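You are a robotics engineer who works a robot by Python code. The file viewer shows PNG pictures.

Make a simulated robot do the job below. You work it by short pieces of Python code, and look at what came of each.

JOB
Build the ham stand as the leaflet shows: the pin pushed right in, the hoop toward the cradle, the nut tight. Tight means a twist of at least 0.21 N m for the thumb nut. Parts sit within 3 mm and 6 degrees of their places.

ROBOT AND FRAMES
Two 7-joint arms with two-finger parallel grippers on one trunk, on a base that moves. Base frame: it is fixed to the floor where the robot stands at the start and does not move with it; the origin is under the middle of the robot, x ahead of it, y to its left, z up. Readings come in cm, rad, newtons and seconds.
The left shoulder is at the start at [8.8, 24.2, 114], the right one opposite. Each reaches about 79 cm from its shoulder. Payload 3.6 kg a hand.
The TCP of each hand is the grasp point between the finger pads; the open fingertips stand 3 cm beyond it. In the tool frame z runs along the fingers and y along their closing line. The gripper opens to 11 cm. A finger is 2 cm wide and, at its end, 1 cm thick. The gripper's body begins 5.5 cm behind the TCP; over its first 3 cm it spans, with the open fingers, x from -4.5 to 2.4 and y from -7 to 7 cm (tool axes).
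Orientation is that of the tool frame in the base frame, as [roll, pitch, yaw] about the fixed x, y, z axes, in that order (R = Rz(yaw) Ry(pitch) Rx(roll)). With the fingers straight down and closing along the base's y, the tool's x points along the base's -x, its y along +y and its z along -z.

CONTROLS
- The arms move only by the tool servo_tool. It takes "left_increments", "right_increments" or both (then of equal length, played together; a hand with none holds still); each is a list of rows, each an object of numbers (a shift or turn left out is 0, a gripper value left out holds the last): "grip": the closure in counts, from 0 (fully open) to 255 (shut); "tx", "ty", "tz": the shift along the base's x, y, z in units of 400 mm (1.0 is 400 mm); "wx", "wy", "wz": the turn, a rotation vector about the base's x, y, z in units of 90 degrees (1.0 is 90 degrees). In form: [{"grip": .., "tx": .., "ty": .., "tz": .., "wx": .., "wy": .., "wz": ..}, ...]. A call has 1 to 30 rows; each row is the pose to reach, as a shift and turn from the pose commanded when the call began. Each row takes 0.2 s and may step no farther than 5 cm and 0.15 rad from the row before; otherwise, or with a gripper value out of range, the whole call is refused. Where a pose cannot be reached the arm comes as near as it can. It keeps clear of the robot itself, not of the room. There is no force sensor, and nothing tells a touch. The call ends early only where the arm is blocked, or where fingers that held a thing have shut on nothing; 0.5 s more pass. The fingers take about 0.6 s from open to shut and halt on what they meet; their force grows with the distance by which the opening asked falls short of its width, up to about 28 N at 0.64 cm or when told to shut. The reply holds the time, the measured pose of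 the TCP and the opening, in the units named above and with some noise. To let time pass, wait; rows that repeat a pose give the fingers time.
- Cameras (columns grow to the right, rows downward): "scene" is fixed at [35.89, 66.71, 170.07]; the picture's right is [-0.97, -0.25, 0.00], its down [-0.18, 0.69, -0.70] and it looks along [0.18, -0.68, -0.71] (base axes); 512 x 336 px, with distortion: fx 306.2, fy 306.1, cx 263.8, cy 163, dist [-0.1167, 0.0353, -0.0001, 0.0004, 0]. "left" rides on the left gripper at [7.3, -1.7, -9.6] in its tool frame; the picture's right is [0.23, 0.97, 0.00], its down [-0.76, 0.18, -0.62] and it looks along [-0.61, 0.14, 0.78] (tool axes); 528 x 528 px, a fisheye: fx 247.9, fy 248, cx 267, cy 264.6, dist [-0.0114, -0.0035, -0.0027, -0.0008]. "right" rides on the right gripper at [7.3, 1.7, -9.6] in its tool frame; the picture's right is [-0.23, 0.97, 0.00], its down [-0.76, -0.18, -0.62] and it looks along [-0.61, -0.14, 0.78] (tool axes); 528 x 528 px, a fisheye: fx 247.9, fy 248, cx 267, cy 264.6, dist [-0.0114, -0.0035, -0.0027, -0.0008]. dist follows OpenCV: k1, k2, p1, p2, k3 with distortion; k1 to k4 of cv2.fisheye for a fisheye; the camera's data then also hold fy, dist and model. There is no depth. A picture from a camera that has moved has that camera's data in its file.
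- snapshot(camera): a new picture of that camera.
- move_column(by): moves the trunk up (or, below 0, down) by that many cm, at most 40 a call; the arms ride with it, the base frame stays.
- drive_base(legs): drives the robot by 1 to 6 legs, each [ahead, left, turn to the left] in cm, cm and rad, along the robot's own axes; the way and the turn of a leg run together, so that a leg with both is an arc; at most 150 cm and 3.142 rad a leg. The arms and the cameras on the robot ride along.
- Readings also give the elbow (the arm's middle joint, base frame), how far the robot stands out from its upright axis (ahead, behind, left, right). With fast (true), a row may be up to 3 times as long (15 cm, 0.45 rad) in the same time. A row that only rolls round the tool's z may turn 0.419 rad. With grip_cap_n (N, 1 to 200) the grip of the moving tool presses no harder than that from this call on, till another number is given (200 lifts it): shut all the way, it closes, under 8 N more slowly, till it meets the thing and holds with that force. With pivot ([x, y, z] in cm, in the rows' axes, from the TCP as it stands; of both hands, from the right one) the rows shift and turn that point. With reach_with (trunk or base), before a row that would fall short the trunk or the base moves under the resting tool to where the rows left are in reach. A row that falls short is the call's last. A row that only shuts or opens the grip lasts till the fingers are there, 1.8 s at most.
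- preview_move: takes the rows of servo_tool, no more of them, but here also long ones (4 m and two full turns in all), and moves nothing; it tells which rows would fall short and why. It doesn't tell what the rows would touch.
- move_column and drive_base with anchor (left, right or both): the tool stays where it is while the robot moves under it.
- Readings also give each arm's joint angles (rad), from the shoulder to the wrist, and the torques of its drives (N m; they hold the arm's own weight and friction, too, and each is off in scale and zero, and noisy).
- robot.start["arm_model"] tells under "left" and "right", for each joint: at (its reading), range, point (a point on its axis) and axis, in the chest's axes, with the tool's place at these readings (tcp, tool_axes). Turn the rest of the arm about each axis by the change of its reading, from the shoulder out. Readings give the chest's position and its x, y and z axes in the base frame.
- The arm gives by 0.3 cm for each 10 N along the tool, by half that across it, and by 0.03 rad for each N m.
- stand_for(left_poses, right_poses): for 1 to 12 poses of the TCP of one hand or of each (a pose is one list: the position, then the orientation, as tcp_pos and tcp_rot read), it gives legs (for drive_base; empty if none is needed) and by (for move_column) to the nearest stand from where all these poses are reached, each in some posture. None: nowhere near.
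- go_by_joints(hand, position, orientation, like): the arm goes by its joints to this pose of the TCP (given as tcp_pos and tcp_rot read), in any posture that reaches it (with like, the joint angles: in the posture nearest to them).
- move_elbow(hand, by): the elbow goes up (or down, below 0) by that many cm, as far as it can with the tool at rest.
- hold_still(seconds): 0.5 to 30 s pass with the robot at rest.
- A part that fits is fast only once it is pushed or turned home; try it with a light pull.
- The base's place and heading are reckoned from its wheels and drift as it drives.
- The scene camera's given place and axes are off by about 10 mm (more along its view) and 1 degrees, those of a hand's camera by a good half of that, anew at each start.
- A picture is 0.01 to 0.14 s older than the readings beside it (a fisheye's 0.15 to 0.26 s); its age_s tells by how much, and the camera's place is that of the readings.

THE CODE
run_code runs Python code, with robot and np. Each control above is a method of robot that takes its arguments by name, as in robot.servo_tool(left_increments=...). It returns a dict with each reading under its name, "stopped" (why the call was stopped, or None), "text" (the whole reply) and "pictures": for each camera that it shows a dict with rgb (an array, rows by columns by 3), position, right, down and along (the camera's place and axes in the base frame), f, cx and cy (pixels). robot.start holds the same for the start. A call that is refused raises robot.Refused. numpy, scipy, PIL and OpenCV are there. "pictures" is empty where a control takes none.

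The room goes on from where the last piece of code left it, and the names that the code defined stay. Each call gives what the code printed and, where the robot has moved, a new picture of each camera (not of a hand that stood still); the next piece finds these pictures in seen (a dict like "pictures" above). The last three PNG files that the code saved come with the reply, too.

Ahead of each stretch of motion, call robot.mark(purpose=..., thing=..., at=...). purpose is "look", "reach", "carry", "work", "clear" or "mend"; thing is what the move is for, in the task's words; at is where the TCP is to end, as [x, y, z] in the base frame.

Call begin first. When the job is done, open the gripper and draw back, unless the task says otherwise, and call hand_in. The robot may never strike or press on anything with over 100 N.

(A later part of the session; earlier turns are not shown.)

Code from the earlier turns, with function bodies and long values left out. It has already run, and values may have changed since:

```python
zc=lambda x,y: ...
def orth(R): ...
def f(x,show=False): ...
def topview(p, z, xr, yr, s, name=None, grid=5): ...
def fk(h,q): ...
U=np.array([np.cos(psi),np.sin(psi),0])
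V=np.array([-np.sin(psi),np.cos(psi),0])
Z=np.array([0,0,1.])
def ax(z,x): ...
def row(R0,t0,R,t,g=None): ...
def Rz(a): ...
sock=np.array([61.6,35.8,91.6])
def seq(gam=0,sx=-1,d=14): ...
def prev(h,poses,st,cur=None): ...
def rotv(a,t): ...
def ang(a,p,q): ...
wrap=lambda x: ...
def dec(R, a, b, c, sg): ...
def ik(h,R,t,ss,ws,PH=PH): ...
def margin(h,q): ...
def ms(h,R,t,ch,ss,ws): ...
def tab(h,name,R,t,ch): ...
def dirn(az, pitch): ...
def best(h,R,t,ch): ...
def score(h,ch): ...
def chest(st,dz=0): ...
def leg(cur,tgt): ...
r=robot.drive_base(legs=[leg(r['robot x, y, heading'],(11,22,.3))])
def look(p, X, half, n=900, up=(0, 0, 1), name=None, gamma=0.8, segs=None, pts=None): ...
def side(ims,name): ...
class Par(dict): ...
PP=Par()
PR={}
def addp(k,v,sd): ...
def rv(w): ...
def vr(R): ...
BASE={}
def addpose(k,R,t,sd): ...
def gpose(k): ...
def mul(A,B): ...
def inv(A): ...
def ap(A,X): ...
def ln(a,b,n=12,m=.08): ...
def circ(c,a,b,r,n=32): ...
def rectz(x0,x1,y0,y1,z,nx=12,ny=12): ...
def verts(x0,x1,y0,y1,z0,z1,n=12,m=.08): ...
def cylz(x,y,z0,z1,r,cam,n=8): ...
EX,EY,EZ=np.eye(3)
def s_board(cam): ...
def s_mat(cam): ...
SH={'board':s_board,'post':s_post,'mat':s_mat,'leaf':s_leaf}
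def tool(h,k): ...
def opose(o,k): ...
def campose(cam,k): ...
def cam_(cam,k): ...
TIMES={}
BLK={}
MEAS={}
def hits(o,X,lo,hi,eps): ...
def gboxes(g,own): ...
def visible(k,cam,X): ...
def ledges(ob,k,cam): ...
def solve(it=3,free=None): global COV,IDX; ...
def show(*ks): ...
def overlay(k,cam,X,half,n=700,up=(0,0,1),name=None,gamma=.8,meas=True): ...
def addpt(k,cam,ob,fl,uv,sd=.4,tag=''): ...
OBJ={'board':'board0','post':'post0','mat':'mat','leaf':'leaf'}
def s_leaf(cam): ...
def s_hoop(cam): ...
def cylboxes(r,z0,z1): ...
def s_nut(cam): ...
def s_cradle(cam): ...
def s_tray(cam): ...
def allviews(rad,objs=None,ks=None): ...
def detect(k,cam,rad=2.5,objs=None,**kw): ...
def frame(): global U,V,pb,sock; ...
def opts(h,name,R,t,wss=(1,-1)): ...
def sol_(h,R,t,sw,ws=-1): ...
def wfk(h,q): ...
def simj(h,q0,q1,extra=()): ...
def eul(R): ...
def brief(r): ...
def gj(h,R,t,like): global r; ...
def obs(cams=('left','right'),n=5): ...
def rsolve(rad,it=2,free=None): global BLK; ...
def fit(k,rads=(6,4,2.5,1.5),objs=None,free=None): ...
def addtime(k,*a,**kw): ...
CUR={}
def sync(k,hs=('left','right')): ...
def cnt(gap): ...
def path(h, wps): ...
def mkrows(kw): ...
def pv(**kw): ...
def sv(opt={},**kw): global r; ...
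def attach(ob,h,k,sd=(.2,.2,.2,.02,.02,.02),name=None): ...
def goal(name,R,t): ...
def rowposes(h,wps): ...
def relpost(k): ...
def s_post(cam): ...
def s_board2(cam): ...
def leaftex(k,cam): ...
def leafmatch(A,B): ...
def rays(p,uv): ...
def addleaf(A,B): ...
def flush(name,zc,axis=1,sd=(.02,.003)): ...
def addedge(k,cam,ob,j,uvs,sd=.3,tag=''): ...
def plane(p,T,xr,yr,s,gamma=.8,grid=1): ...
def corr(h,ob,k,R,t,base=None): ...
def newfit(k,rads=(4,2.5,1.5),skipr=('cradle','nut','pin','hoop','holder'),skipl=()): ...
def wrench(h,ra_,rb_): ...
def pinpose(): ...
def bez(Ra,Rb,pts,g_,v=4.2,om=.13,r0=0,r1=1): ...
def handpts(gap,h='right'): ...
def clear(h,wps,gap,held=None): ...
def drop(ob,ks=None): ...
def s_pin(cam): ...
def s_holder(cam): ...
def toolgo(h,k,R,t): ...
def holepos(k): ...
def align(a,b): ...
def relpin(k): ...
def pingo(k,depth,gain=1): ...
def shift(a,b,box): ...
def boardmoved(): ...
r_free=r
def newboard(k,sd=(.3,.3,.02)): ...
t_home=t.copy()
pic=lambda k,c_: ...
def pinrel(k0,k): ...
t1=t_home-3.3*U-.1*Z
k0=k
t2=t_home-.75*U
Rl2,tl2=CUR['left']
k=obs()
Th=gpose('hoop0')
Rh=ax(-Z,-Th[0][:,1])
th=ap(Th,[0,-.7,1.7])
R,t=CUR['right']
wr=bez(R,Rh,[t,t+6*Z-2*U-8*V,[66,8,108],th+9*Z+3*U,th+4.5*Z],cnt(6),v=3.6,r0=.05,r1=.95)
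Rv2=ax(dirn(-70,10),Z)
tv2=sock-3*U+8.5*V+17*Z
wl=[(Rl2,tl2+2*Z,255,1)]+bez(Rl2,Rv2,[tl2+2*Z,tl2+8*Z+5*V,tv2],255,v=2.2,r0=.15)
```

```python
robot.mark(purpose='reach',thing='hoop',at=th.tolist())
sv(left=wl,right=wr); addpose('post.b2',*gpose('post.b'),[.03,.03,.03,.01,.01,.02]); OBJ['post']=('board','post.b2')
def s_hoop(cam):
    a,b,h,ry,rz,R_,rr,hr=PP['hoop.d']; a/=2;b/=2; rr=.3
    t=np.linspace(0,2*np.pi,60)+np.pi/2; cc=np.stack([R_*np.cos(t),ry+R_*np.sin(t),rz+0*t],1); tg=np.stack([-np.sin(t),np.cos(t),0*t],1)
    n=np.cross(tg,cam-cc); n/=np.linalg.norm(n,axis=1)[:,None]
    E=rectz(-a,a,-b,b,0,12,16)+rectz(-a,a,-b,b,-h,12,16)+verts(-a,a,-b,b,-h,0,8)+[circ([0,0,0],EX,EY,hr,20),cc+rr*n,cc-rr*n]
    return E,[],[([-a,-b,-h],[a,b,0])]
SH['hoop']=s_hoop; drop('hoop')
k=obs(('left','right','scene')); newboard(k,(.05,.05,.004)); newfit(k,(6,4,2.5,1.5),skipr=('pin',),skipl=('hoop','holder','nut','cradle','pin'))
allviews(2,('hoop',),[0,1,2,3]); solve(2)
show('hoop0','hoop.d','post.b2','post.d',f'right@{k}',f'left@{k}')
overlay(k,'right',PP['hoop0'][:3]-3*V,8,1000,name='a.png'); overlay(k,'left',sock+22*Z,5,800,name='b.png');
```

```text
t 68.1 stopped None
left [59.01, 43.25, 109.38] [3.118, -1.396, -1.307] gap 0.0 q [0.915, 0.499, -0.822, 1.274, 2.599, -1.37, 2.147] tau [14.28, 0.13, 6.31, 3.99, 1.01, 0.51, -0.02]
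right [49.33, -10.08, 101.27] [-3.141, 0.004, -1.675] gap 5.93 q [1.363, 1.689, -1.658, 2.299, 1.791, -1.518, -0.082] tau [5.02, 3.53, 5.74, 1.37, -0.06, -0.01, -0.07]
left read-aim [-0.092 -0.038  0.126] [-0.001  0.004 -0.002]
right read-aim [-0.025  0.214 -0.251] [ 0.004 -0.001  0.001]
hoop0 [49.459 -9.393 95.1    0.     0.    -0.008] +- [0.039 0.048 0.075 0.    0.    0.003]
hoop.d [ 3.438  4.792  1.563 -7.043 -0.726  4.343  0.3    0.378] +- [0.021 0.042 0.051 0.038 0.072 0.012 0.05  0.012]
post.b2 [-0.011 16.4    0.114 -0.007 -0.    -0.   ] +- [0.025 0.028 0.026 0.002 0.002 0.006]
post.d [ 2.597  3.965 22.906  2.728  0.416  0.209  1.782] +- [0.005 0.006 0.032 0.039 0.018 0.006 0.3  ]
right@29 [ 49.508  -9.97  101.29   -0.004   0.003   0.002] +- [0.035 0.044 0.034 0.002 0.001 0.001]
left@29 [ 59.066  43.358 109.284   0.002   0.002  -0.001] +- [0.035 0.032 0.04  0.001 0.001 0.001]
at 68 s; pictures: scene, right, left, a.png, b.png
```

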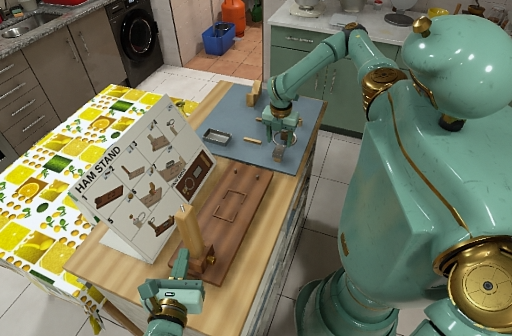

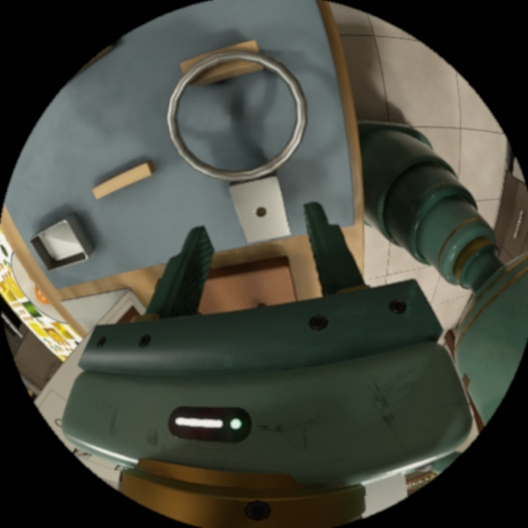

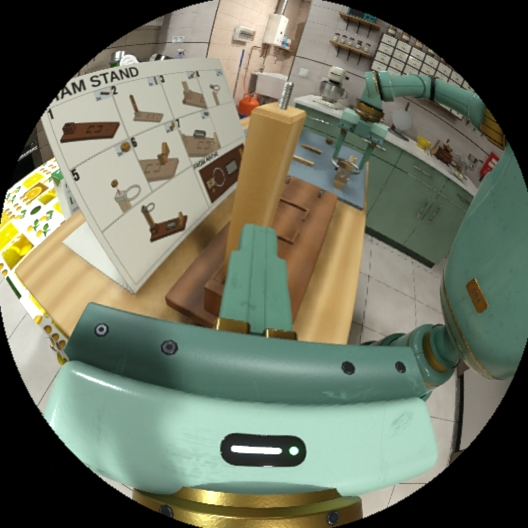

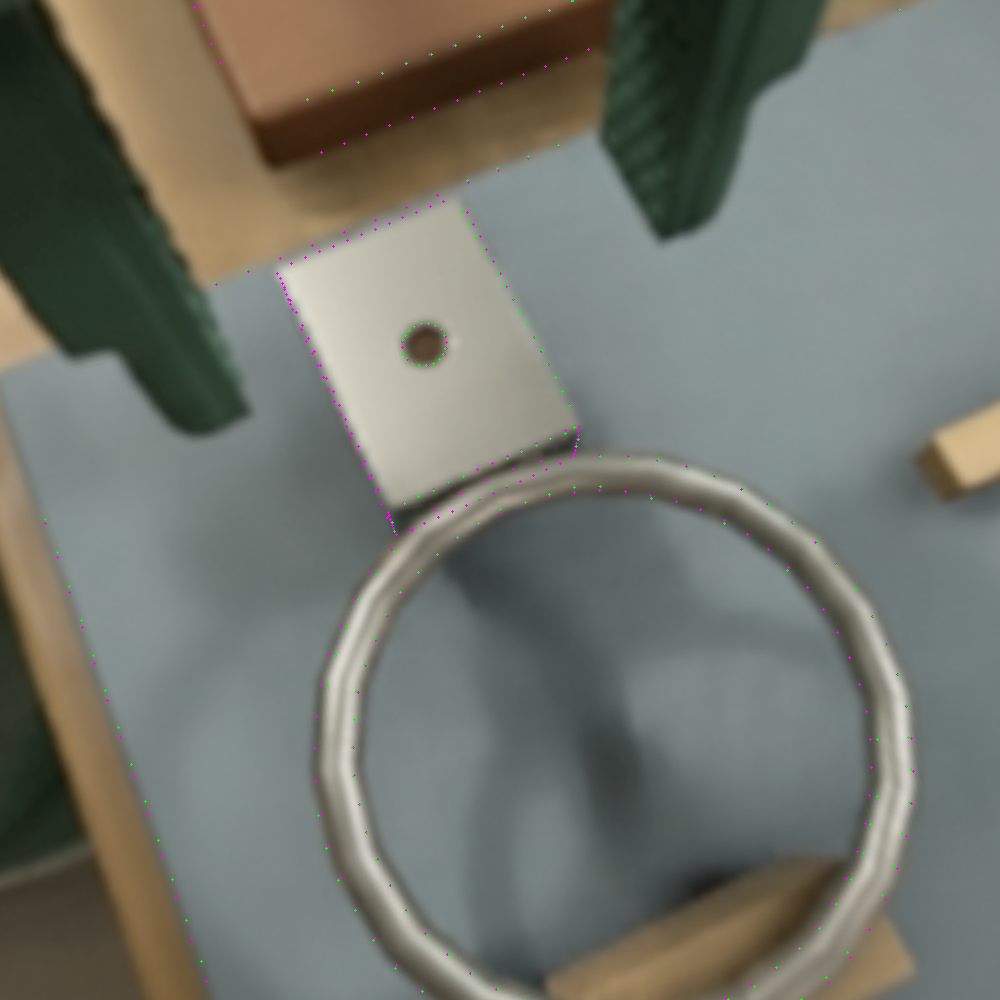

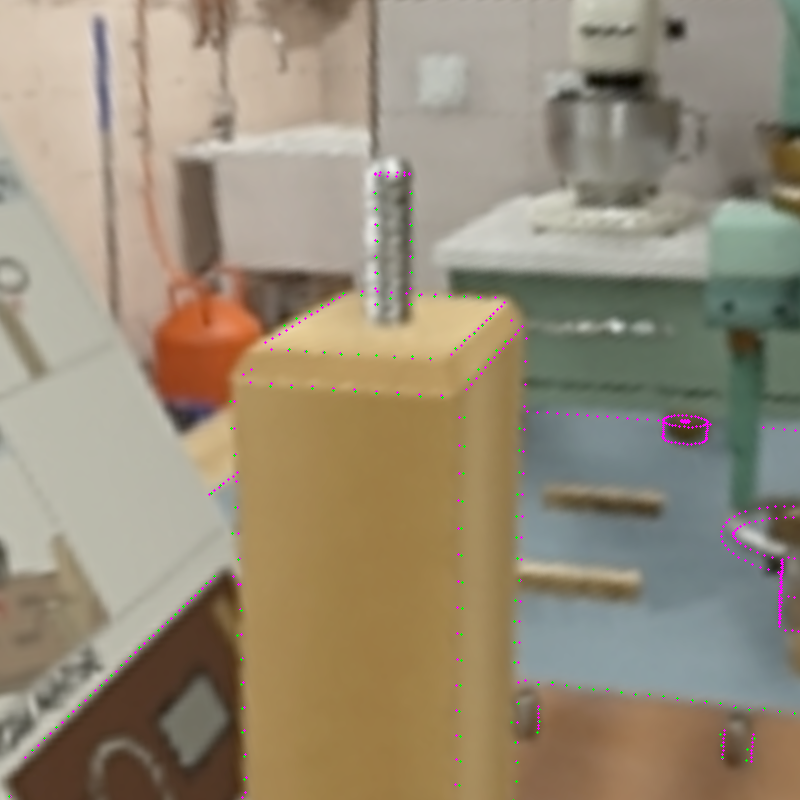

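```python
PP['post.d'][6]=2.0; PR['post.d'][0][6]=2.0
Th=gpose('hoop0'); Rh=ax(-Z,-Th[0][:,1]); th=ap(Th,[0,-.6,1.65]); T=toolgo('right',k,Rh,th); print(th,T[1])
sv(right=[(Rh,.7*T[1]+.3*th,cnt(5.2),2)]); k=obs(('right',)); TIMES[k]['skip']['right']+=['pin','leaf']; fit(k,(4,2.5,1.5))
T=mul(inv(tool('right',k)),gpose('hoop0')); print(T[1],T[0]); show('hoop0','hoop.d')
if abs(T[1][1])<.3:
    R,t=CUR['right']; t=t+R[:,1]*T[1][1]; sv(right=[(R,t,cnt(4.2),1),(R,t,255,1)])
overlay(k,'right',PP['hoop0'][:3]-2*V,7,900,name='a.png');
```

```text
[49.401 -9.99  96.75 ] [ 49.249 -10.315  96.981]
t 69.1 stopped None
left [59.03, 43.25, 109.37] [3.118, -1.396, -1.307] gap 0.0 q [0.915, 0.499, -0.822, 1.276, 2.599, -1.37, 2.147] tau [14.1, 0.24, 6.08, 3.41, 1.05, 0.41, -0.06]
right [49.32, -10.05, 96.71] [3.139, 0.0, -1.665] gap 5.15 q [1.279, 1.623, -1.735, 2.234, 1.632, -1.361, -0.113] tau [5.12, 4.62, 5.7, 2.0, -0.05, 0.01, -0.02]
right read-aim [ 0.025  0.167 -0.202] [0.    0.003 0.002]
[-0.541  0.092  1.751] [[ 0.005 -1.     0.001]
 [-1.    -0.005  0.004]
 [-0.004 -0.001 -1.   ]]
hoop0 [49.442 -9.449 95.191  0.     0.    -0.009] +- [0.033 0.044 0.058 0.    0.    0.002]
hoop.d [ 3.382  4.783  1.422 -6.985 -0.741  4.346  0.3    0.38 ] +- [0.018 0.027 0.034 0.032 0.052 0.01  0.05  0.008]
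t 70.1 stopped None
left [59.02, 43.27, 109.37] [3.119, -1.394, -1.306] gap 0.0 q [0.915, 0.499, -0.822, 1.274, 2.599, -1.37, 2.147] tau [13.87, 0.27, 5.53, 3.49, 1.02, 0.47, -0.05]
right [49.18, -10.05, 96.78] [3.139, 0.0, -1.665] gap 3.37 q [1.281, 1.627, -1.733, 2.236, 1.634, -1.363, -0.113] tau [4.54, 4.54, 5.32, 1.82, -0.05, -0.19, 0.01]
right read-aim [-0.023  0.158 -0.132] [0.    0.003 0.002]
at 70 s; pictures: scene, right, a.png
```

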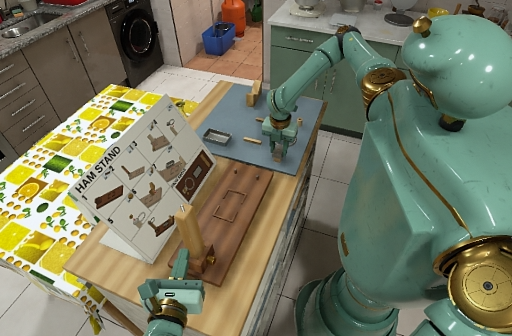

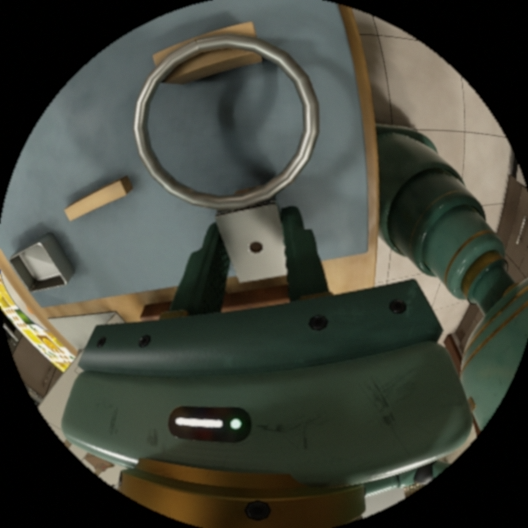

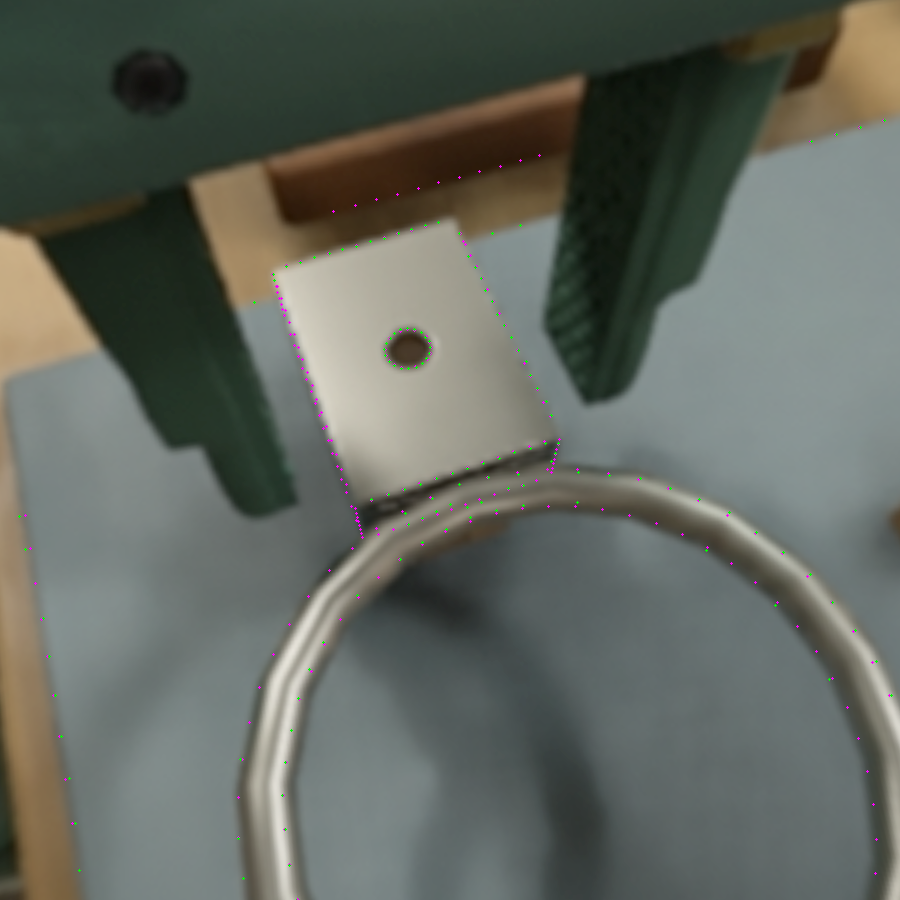

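```python
attach('hoop','right',k,(.15,.15,.15,.02,.02,.02)); PP['hoop.h'][1]=-.05; PR['hoop.h'][0][1]=-.05
frame(); Tp=opose('post',k); ptop=ap(Tp,[0,0,PP['post.d'][2]]); RB=opose('board',k)[0]
Rs,ps=goal('hoop.h',RB,ptop+4.8*Z); print(ptop,ps); opts('right','top',Rs,ps,(-1,))
R,t=CUR['right']
w=[(R,t+3*Z,255,1.5)]+bez(R,Rs,[t+3*Z,t+16*Z+2*U,ps+4*Z-22*V,ps+2.5*Z-2*V,ps],255,v=3.4)
pv(right=w); clear('right',w,3.4,'hoop');
```

```text
[ 61.225  34.725 115.288] [ 61.126  34.193 121.839]
top             | .........2433210..... sw  80 m 0.43   1.7   0.1  -1.3   1.2   2.4  -2.4   0.8
[19] every row is in reach
{'board': 6.3, 'post': 1.9, 'leaf': 18.9, 'pin': 22.6, 'nut': 22.4, 'cradle': 22.6, 'tray': 16.3, 'holder': 8.9, 'left': 9.4, 'zmin': 95.2}
at 70 s; pictures: scene
```

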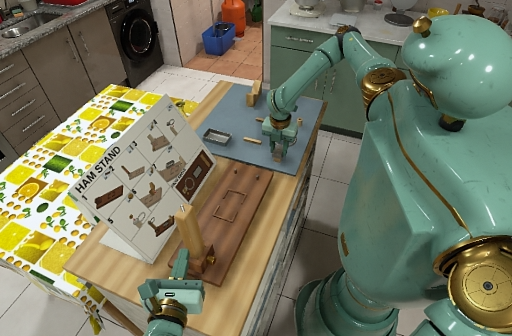

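```python
robot.mark(purpose='carry',thing='hoop',at=(ps-4.3*Z).tolist())
sv(right=w); k=obs(); SKR=('cradle','nut','pin','holder'); SKL=('holder','nut','cradle','pin','tray')
newfit(k,(5,3,2,1.5),SKR,SKL)
def reltop(ob,k):
    T=mul(inv(opose('post',k)),opose(ob,k)); d=T[1]-[0,0,PP['post.d'][2]]; print(ob,'vs post top',d,'rot',vr(T[0])); return d,T[0]
reltop('hoop',k); show('hoop.h','hoop.d','post.b2',f'right@{k}')
overlay(k,'left',ptop+2*Z,5,900,name='a.png'); overlay(k,'right',ptop+2*Z,5,900,name='b.png');
```

```text
t 74.6 stopped None
left [59.04, 43.23, 109.37] [3.118, -1.394, -1.308] gap 0.0 q [0.916, 0.501, -0.822, 1.279, 2.597, -1.368, 2.15] tau [13.59, -0.3, 6.17, 3.86, 1.02, 0.49, -0.03]
right [60.87, 34.24, 121.89] [3.139, 0.005, -1.672] gap 3.37 q [1.843, 0.141, -1.496, 1.18, 2.475, -2.162, 0.646] tau [17.73, 0.16, 6.37, -0.61, 0.04, -0.08, -0.03]
right read-aim [-0.256  0.047  0.051] [ 0.006 -0.002  0.002]
hoop vs post top [-0.2    0.095  4.653] rot [ 0.019  0.019 -0.01 ]
hoop.h [-0.649 -0.121  1.84  -0.02  -0.009  0.001] +- [0.025 0.015 0.037 0.005 0.003 0.002]
hoop.d [ 3.474  4.889  1.6   -7.166 -0.503  4.361  0.3    0.388] +- [0.011 0.018 0.013 0.02  0.033 0.009 0.05  0.006]
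post.b2 [ 0.035 16.393  0.109 -0.008 -0.001  0.012] +- [0.019 0.026 0.024 0.002 0.001 0.004]
right@31 [ 60.885  34.232 121.79   -0.005  -0.001   0.006] +- [0.035 0.045 0.036 0.002 0.001 0.001]
at 75 s; pictures: scene, right, a.png, b.png
```

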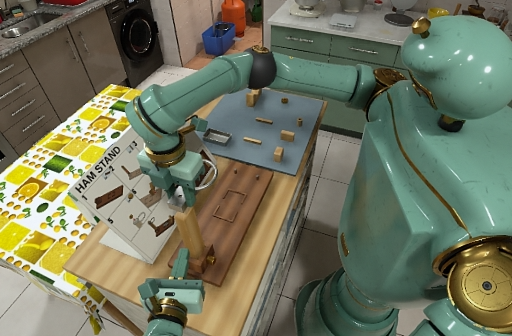

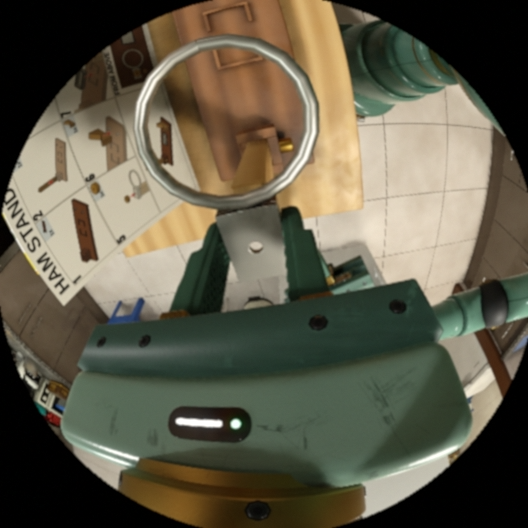

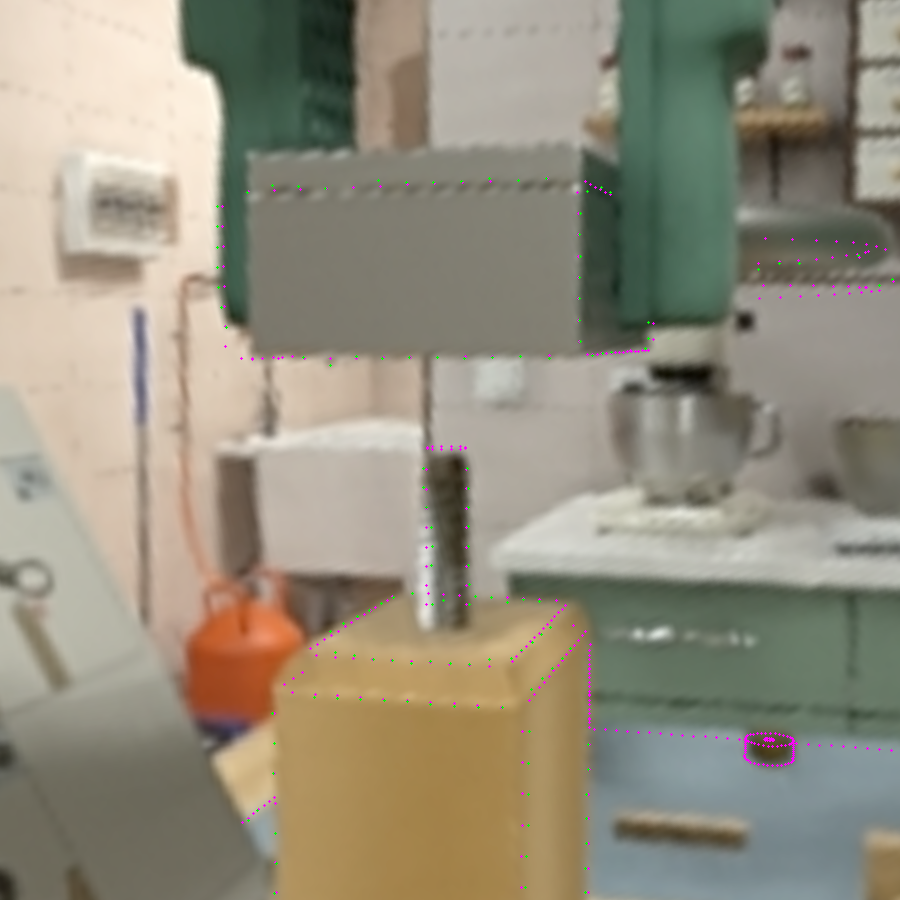

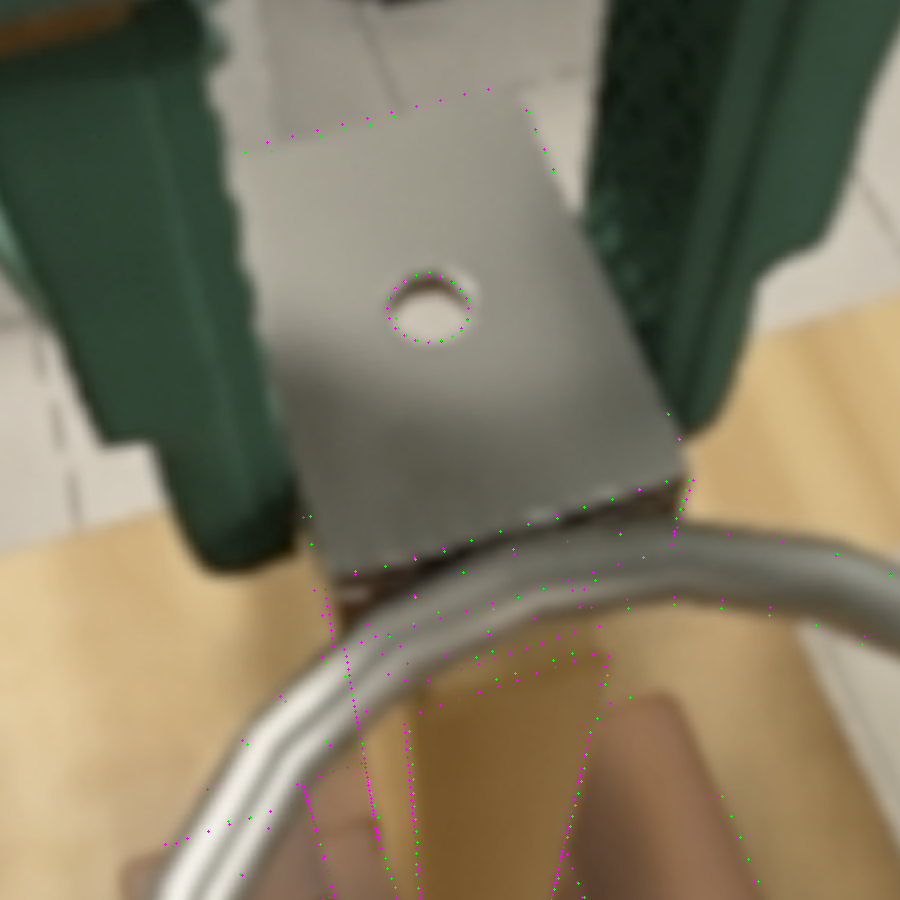

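```python
_sh=s_hoop
def s_hoop2(cam):
    E,N,B=_sh(cam); a,b,h,ry,rz,R_,rr,hr=PP['hoop.d']
    for t in np.linspace(0,2*np.pi,50,endpoint=False):
        c_=np.array([R_*np.cos(t),ry+R_*np.sin(t),rz]); B.append((c_-.18,c_+.18))
    return E,N,B
SH['hoop']=s_hoop2
vp=look(cam_('left',k),ptop+2*Z,5,900)
def capc(): a,b,h=PP['hoop.d'][:3]; return [[a/2,b/2,0],[-a/2,b/2,0],[a/2,b/2,-h],[-a/2,b/2,-h]]
addpt(k,'left','hoop',capc,[vp['src'](*q) for q in [(248,153),(580,144),(251,357),(581,355)]],.3)
BLK.pop((k,'left','hoop'));MEAS.pop((k,'left','hoop')); drop('hoop',[0,1,2,3]); PP['hoop.d'][:3]=[3.38,4.76,1.9]; PP['hoop.h'][:3]+=[.15,.05,-.3]
rsolve(4,2); 
for rad in (2.5,1.5): allviews(rad,ks=[29,30,31]); allviews(1.5,('hoop',),[0,1,2]); rsolve(rad)
reltop('hoop',k); show('hoop.h','hoop.d','hoop0','post.b2',f'right@{k}')
overlay(k,'left',ptop+2*Z,5,900,name='a.png'); overlay(k,'right',ptop-3*Z-3*V,10,900,name='b.png');
```

```text
hoop vs post top [-0.253 -0.193  5.018] rot [ 0.014  0.005 -0.018]
hoop.h [-0.446 -0.083  1.546 -0.005 -0.002  0.008] +- [0.023 0.015 0.036 0.003 0.004 0.002]
hoop.d [ 3.313  4.734  1.954 -6.936 -0.674  4.284  0.3    0.377] +- [0.009 0.016 0.011 0.016 0.026 0.01  0.05  0.006]
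hoop0 [49.404 -9.523 95.329  0.     0.    -0.011] +- [0.031 0.034 0.037 0.    0.    0.002]
post.b2 [ 0.039 16.398  0.108 -0.009 -0.001  0.013] +- [0.019 0.026 0.024 0.002 0.001 0.004]
right@31 [ 60.862  34.18  121.847  -0.004  -0.001   0.006] +- [0.035 0.044 0.036 0.001 0.001 0.001]
at 75 s; pictures: a.png, b.png
```

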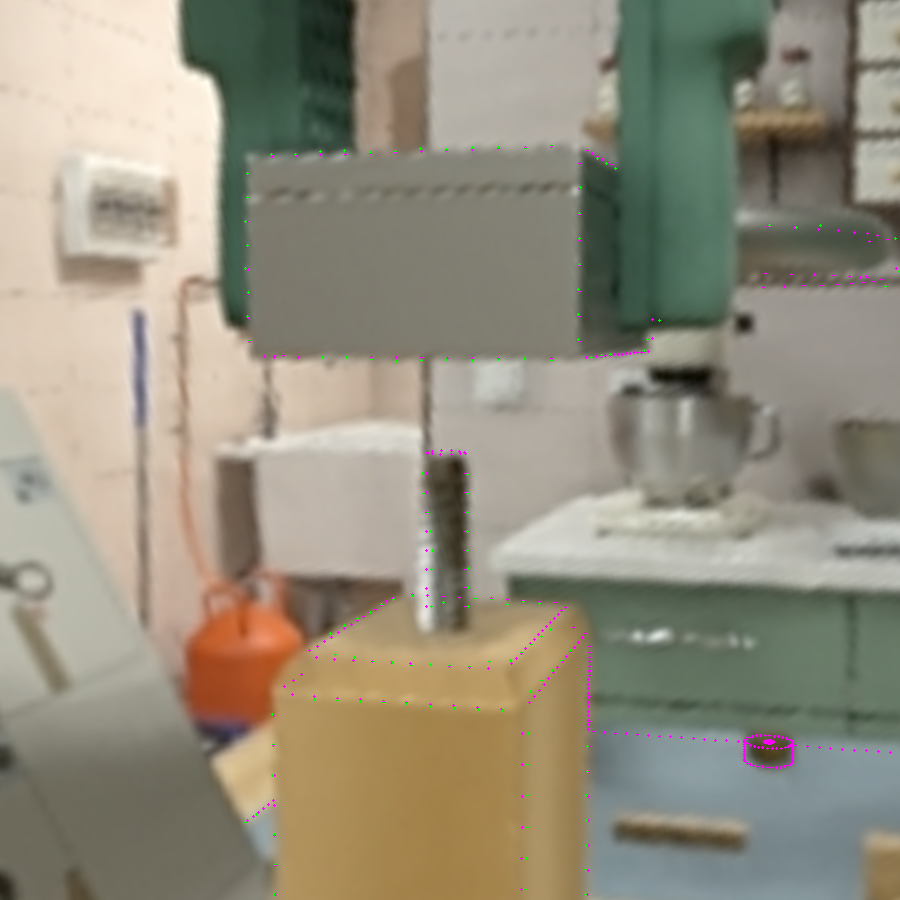

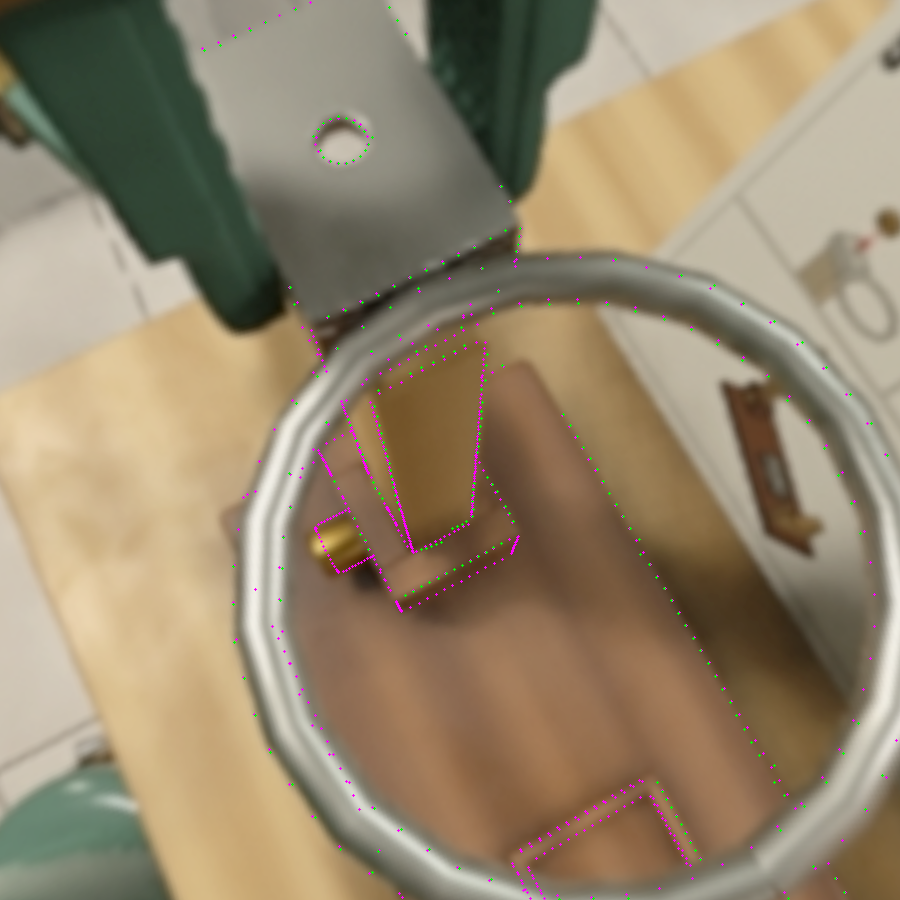

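```python
def topgo(ob,k,h,Rw=None):
    Tp=opose('post',k); return corr('right',ob,k,Tp[0] if Rw is None else Rw,ap(Tp,[0,0,PP['post.d'][2]+h]))
T=topgo('hoop',k,2.6,orth(opose('post',k)[0]+opose('board',k)[0]))
sv(right=[(*T,255,1.3)]); r_free=r; k=obs(); newfit(k,(3.5,2,1.5),SKR,SKL); reltop('hoop',k); show(f'right@{k}')
side([overlay(k,'left',ptop+1*Z,4,750),overlay(k,'right',ptop+2*Z-V,5,750)],'a.png')
```

```text
t 75.8 stopped None
left [59.04, 43.28, 109.36] [3.118, -1.394, -1.307] gap 0.0 q [0.916, 0.501, -0.822, 1.279, 2.599, -1.368, 2.15] tau [14.28, 0.16, 5.97, 3.71, 0.95, 0.46, -0.03]
right [61.14, 34.28, 119.4] [3.139, -0.004, -1.664] gap 3.37 q [1.792, 0.147, -1.499, 1.194, 2.41, -2.129, 0.62] tau [17.69, 0.35, 6.64, -0.14, -0.03, -0.08, -0.02]
right read-aim [-0.258 -0.07  -0.024] [0.006 0.002 0.001]
hoop vs post top [ 0.151 -0.31   2.693] rot [ 0.011  0.011 -0.021]
right@32 [ 61.264  34.063 119.445  -0.001   0.003   0.   ] +- [0.03  0.038 0.031 0.001 0.001 0.001]
at 76 s; pictures: scene, right, a.png
```

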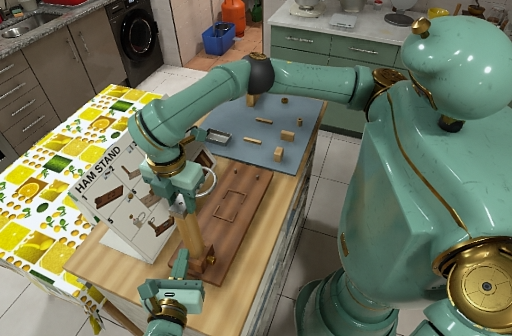

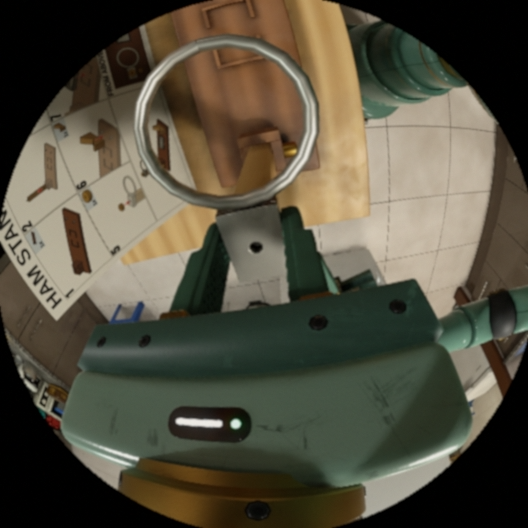

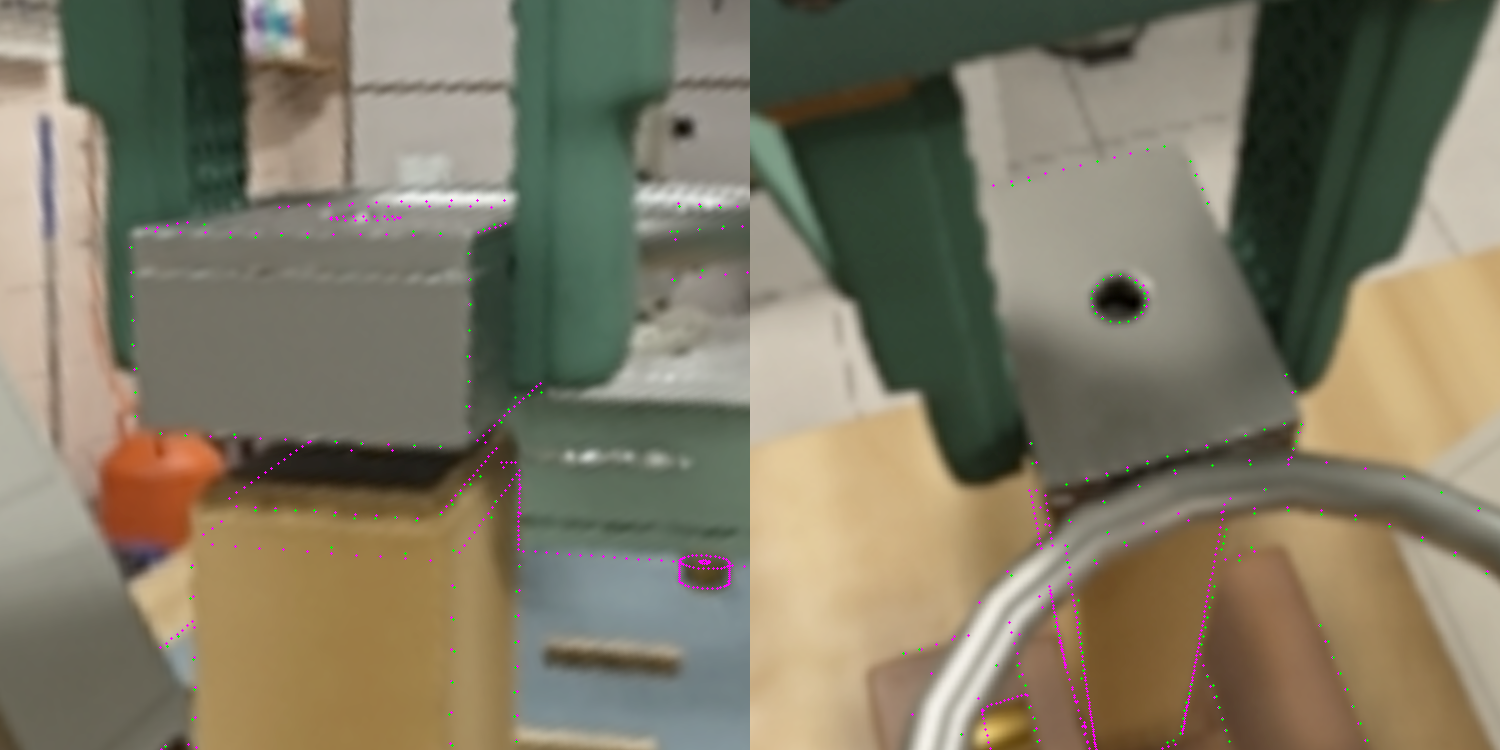

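```python
print(shift(pic(31,'left'),pic(32,'left'),(60,110,200,240)),shift(pic(31,'left'),pic(32,'left'),(230,150,300,220)),shift(pic(29,'left'),pic(32,'left'),(60,110,200,240)))
for k_ in (29,31,32): print(PP[f'left@{k_}'])
def tie(h,a,b,sd=(.015,.0006)):
    def fn():
        T=mul(inv(tool(h,a)),tool(h,b)); R=T[0]; return np.r_[T[1]/sd[0],np.array([R[2,1]-R[1,2],R[0,2]-R[2,0],R[1,0]-R[0,1]])/2/sd[1]],np.ones(6),1e3
    BLK[('tie',h,b)]=fn; T=tool(h,a); PP[f'{h}@{b}'][:]=np.r_[T[1],vr(T[0]@BASE[f'{h}@{b}'].T)]
tie('left',29,31); tie('left',29,32)
for key in [x for x in MEAS if x[0]==32 and x[1]=='left']: BLK.pop(key);MEAS.pop(key)
solve(2); reltop('hoop',k); fit(k,(2.5,1.5)); reltop('hoop',k); reltop('hoop',31); show(f'right@{k}','post.b2')
side([overlay(k,'left',ptop+1*Z,4,750),overlay(31,'left',ptop+1*Z,4,750)],'a.png'); overlay(k,'right',ptop-3*Z-3*V,12,1100,name='b.png');
```

```text
[-0.178  0.193] [-0.121  0.133] [ 0.086 -0.203]
[ 59.101  43.343 109.208  -0.      0.001  -0.002]
[ 59.097  43.401 109.185  -0.001  -0.     -0.001]
[ 59.091  43.356 109.478   0.005   0.005  -0.001]
hoop vs post top [ 0.099 -0.181  2.471] rot [ 0.006  0.004 -0.018]
hoop vs post top [ 0.092 -0.206  2.481] rot [ 0.007  0.005 -0.017]
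hoop vs post top [-0.255 -0.183  5.026] rot [ 0.015  0.006 -0.018]
right@32 [ 61.227  34.119 119.303  -0.003  -0.001  -0.001] +- [0.03  0.038 0.03  0.001 0.001 0.001]
post.b2 [ 0.054 16.395  0.109 -0.008 -0.001  0.013] +- [0.017 0.025 0.024 0.002 0.001 0.003]
at 76 s; pictures: a.png, b.png
```

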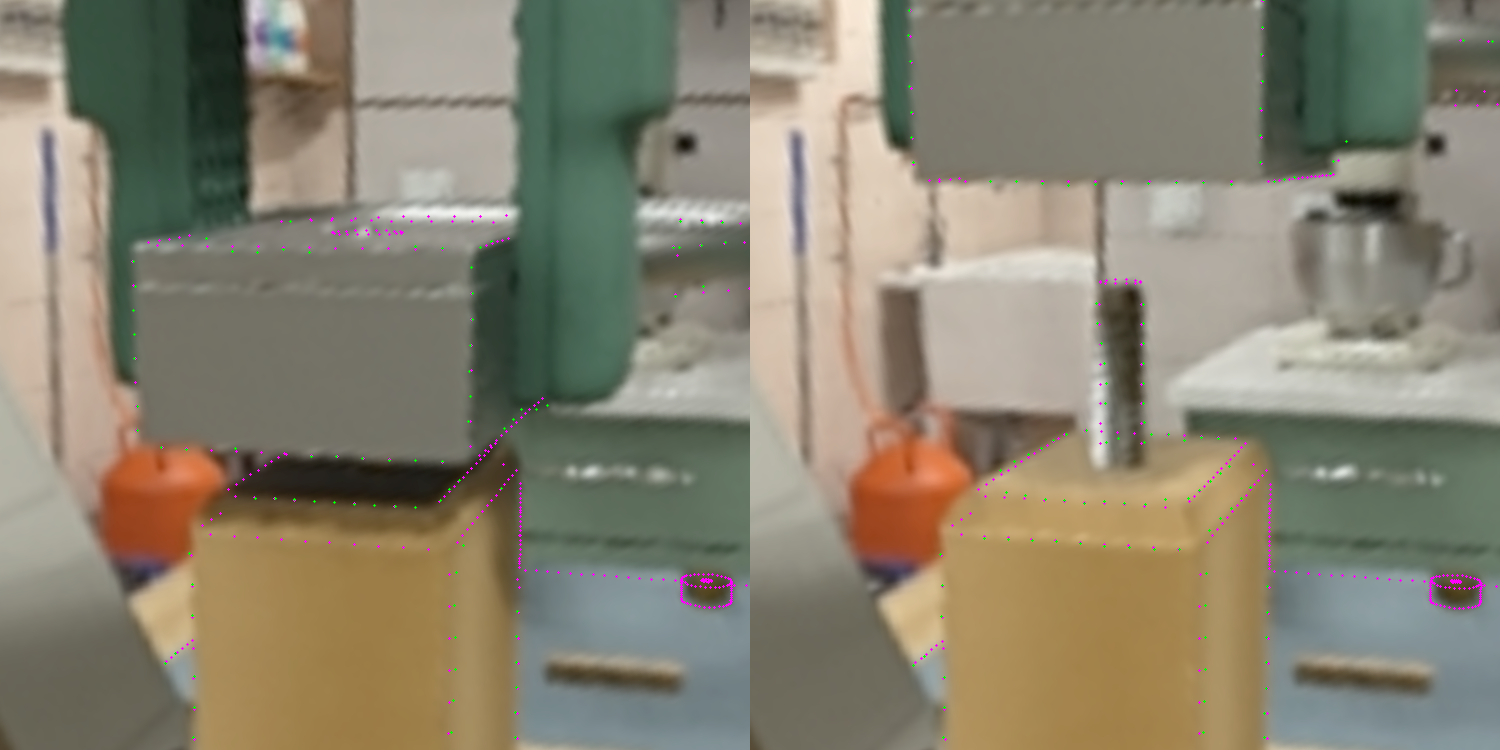

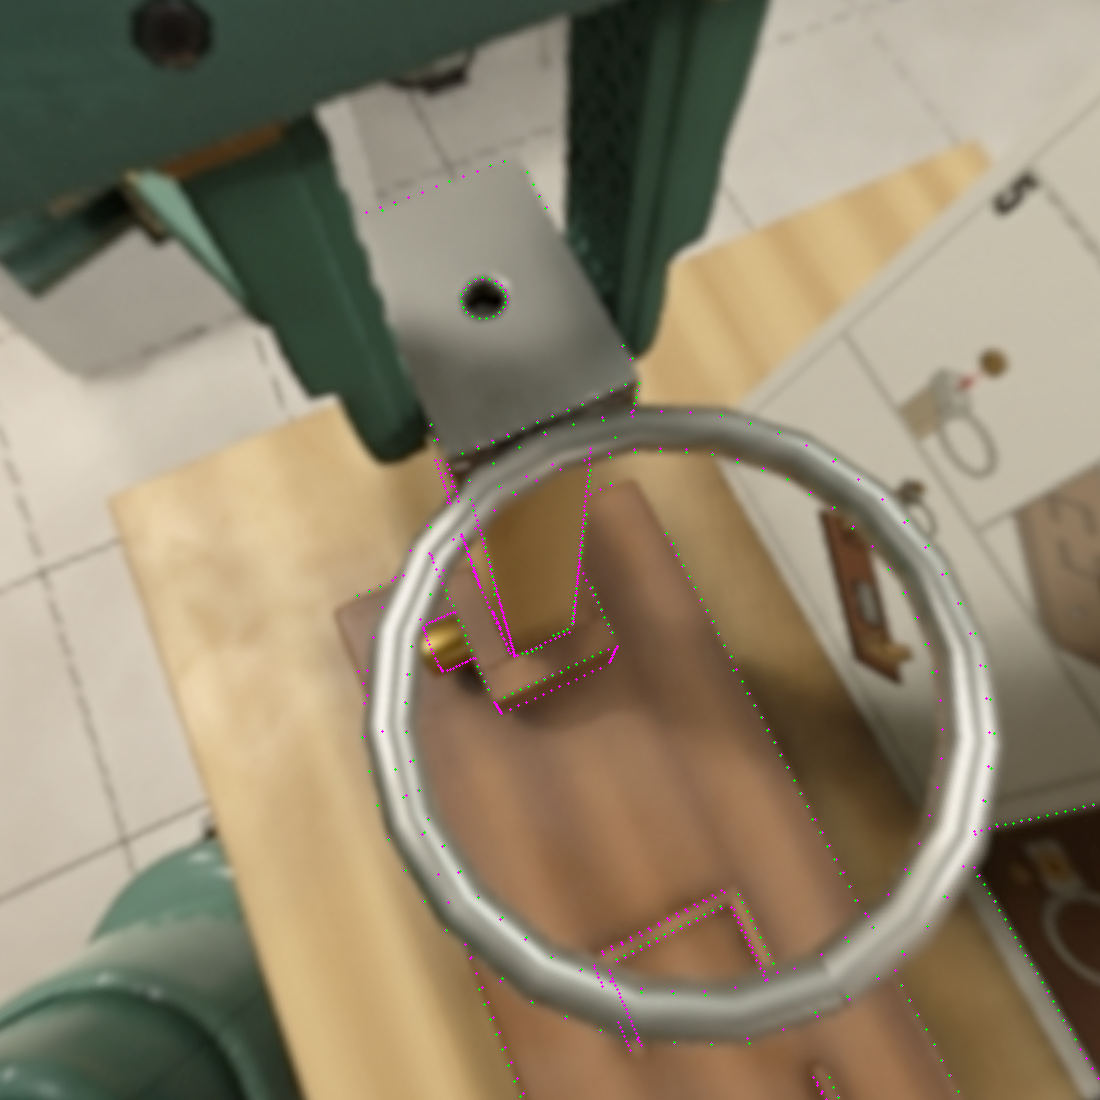

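```python
def obs2(rads=(3.5,2,1.5),newpost=False,ref=29):
    global k
    if newpost:
        nm=f'post.b{max(TIMES)+1}'; addpose(nm,*gpose(OBJ['post'][1]),[.04,.04,.02,.01,.01,.015]); OBJ['post']=('board',nm)
    k=obs(); tie('left',ref,k); newfit(k,rads,SKR,SKL); return k
R,t=CUR['right']; t=t-.05*U+.16*V; R=Rz(.008)@R
sv(right=[(R,t,255,1),(R,t-.5*Z,255,.25)]); wrench('right',r_free,r); obs2(newpost=True); reltop('hoop',k); show(OBJ['post'][1])
side([overlay(k,'left',ptop+1*Z,4,750),look(cam_('right',k),ptop+2*Z,2.5,750,gamma=.6)],'a.png')
```

```text
t 76.7 stopped None
left [59.05, 43.27, 109.35] [3.118, -1.394, -1.307] gap 0.0 q [0.916, 0.501, -0.822, 1.279, 2.599, -1.368, 2.15] tau [14.52, 0.24, 6.08, 3.96, 1.0, 0.45, -0.08]
right [61.28, 34.53, 118.71] [3.139, -0.001, -1.656] gap 3.37 q [1.778, 0.143, -1.496, 1.192, 2.393, -2.121, 0.606] tau [17.66, 0.92, 6.63, 0.37, -0.03, -0.03, -0.03]
right read-aim [-0.086  0.016 -0.214] [0.009 0.002 0.001]
hand pushes (u,v,z) F [-2.4 -4.  -1. ] M [ 0.84 -0.47  0.01]
hoop vs post top [0.129 0.002 2.068] rot [ 0.009  0.005 -0.003]
post.b33 [ 0.061 16.403  0.111  0.001  0.001 -0.006] +- [0.025 0.036 0.017 0.003 0.002 0.005]
at 77 s; pictures: scene, right, a.png
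```

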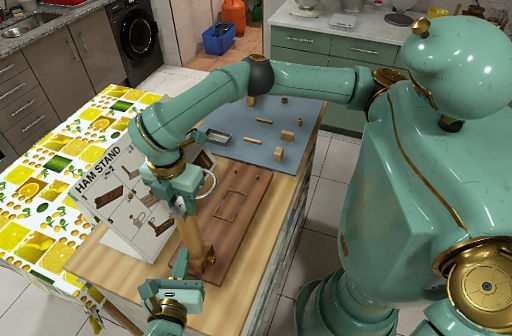

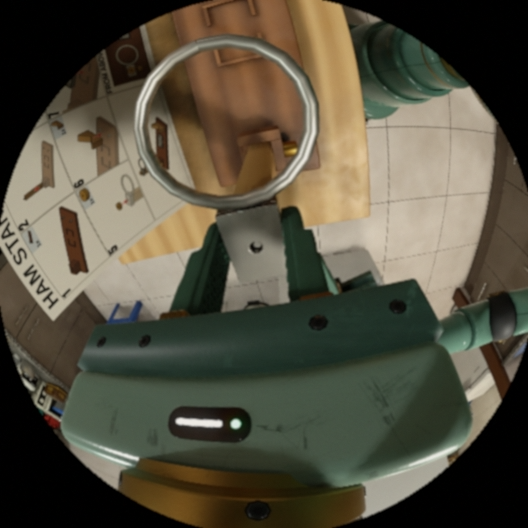

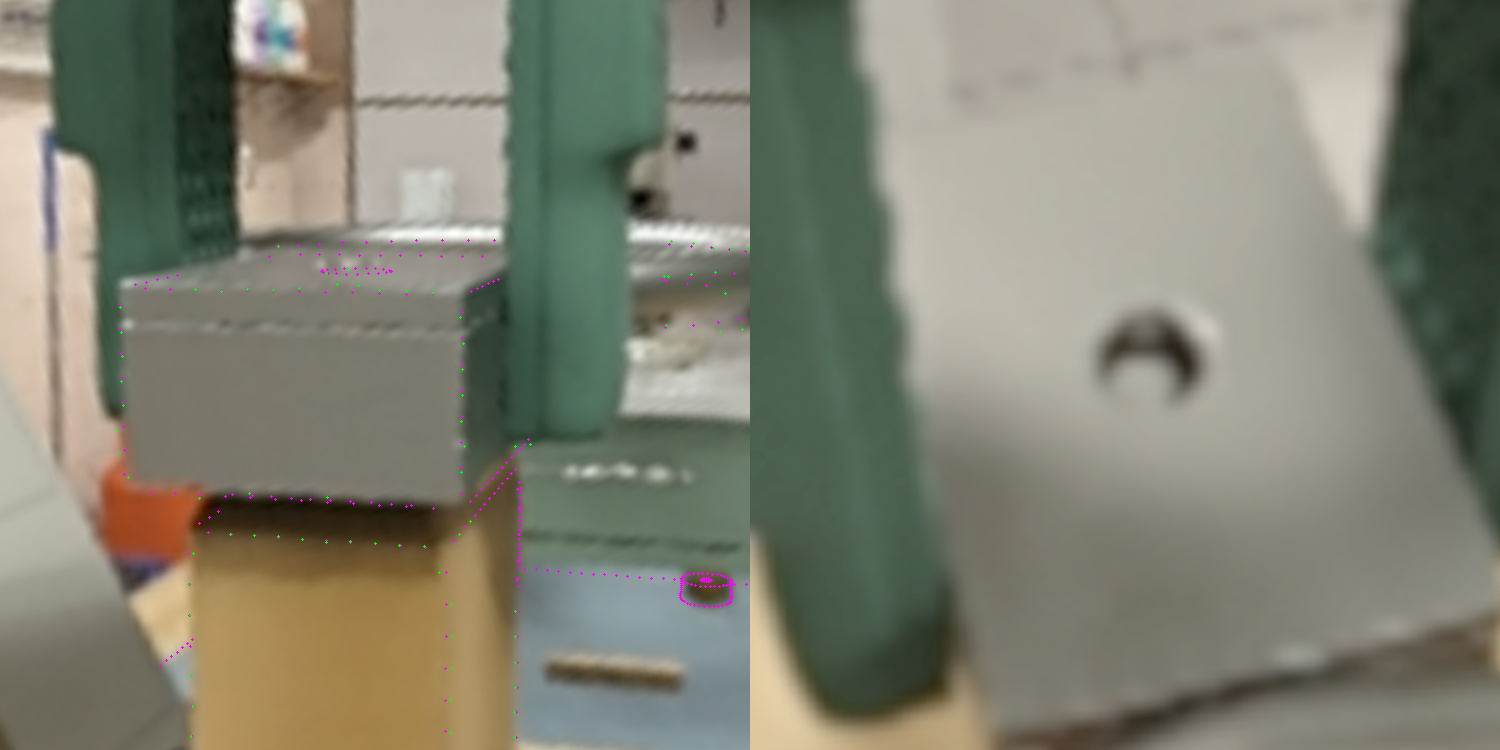

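```python
robot.mark(purpose='work',thing='hoop',at=(CUR['right'][1]-1.8*Z).tolist())
r_free=r; R,t=CUR['right']; t=t-.14*U-.06*V
sv(right=[(R,t-1.0*Z,255,.34)]); F,M=wrench('right',r_free,r)
if F[2]>-5:
    sv(right=[(R,t-1.95*Z,255,.34)]); F,M=wrench('right',r_free,r)
obs2(newpost=True); reltop('hoop',k); show(OBJ['post'][1])
side([overlay(k,'left',ptop+0*Z,4,750),overlay(k,'right',ptop,4,750,gamma=.6)],'a.png')
```

```text
t 77.6 stopped None
left [59.04, 43.27, 109.35] [3.118, -1.394, -1.307] gap 0.0 q [0.916, 0.501, -0.822, 1.279, 2.597, -1.368, 2.15] tau [14.23, 0.37, 6.14, 3.36, 0.96, 0.5, -0.04]
right [61.2, 34.34, 117.88] [3.139, -0.001, -1.658] gap 3.37 q [1.761, 0.147, -1.497, 1.201, 2.37, -2.105, 0.6] tau [17.5, 0.1, 6.64, 0.24, -0.08, -0.07, -0.1]
right read-aim [-0.02  -0.13  -0.044] [ 0.009  0.002 -0.001]
hand pushes (u,v,z) F [1.3 3.3 0.2] M [-0.59  0.18  0.07]
t 78.6 stopped None
left [59.0, 43.27, 109.37] [3.12, -1.395, -1.307] gap 0.0 q [0.916, 0.501, -0.822, 1.279, 2.599, -1.368, 2.15] tau [13.78, -0.5, 5.92, 3.5, 1.04, 0.46, -0.05]
right [61.08, 34.48, 117.08] [-3.14, 0.0, -1.657] gap 3.37 q [1.745, 0.154, -1.496, 1.218, 2.346, -2.087, 0.599] tau [14.56, -0.47, 4.58, 0.54, 0.23, -0.1, 0.02]
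right read-aim [-0.14   0.01   0.106] [ 0.009 -0.003  0.   ]
hand pushes (u,v,z) F [ 0.   3.4 -5.7] M [-0.98  0.3  -0.05]
hoop vs post top [0.041 0.122 0.334] rot [-0.002  0.003  0.006]
post.b34 [ 0.043 16.436  0.111  0.01   0.001 -0.009] +- [0.024 0.035 0.02  0.002 0.001 0.005]
at 79 s; pictures: scene, right, a.png
```

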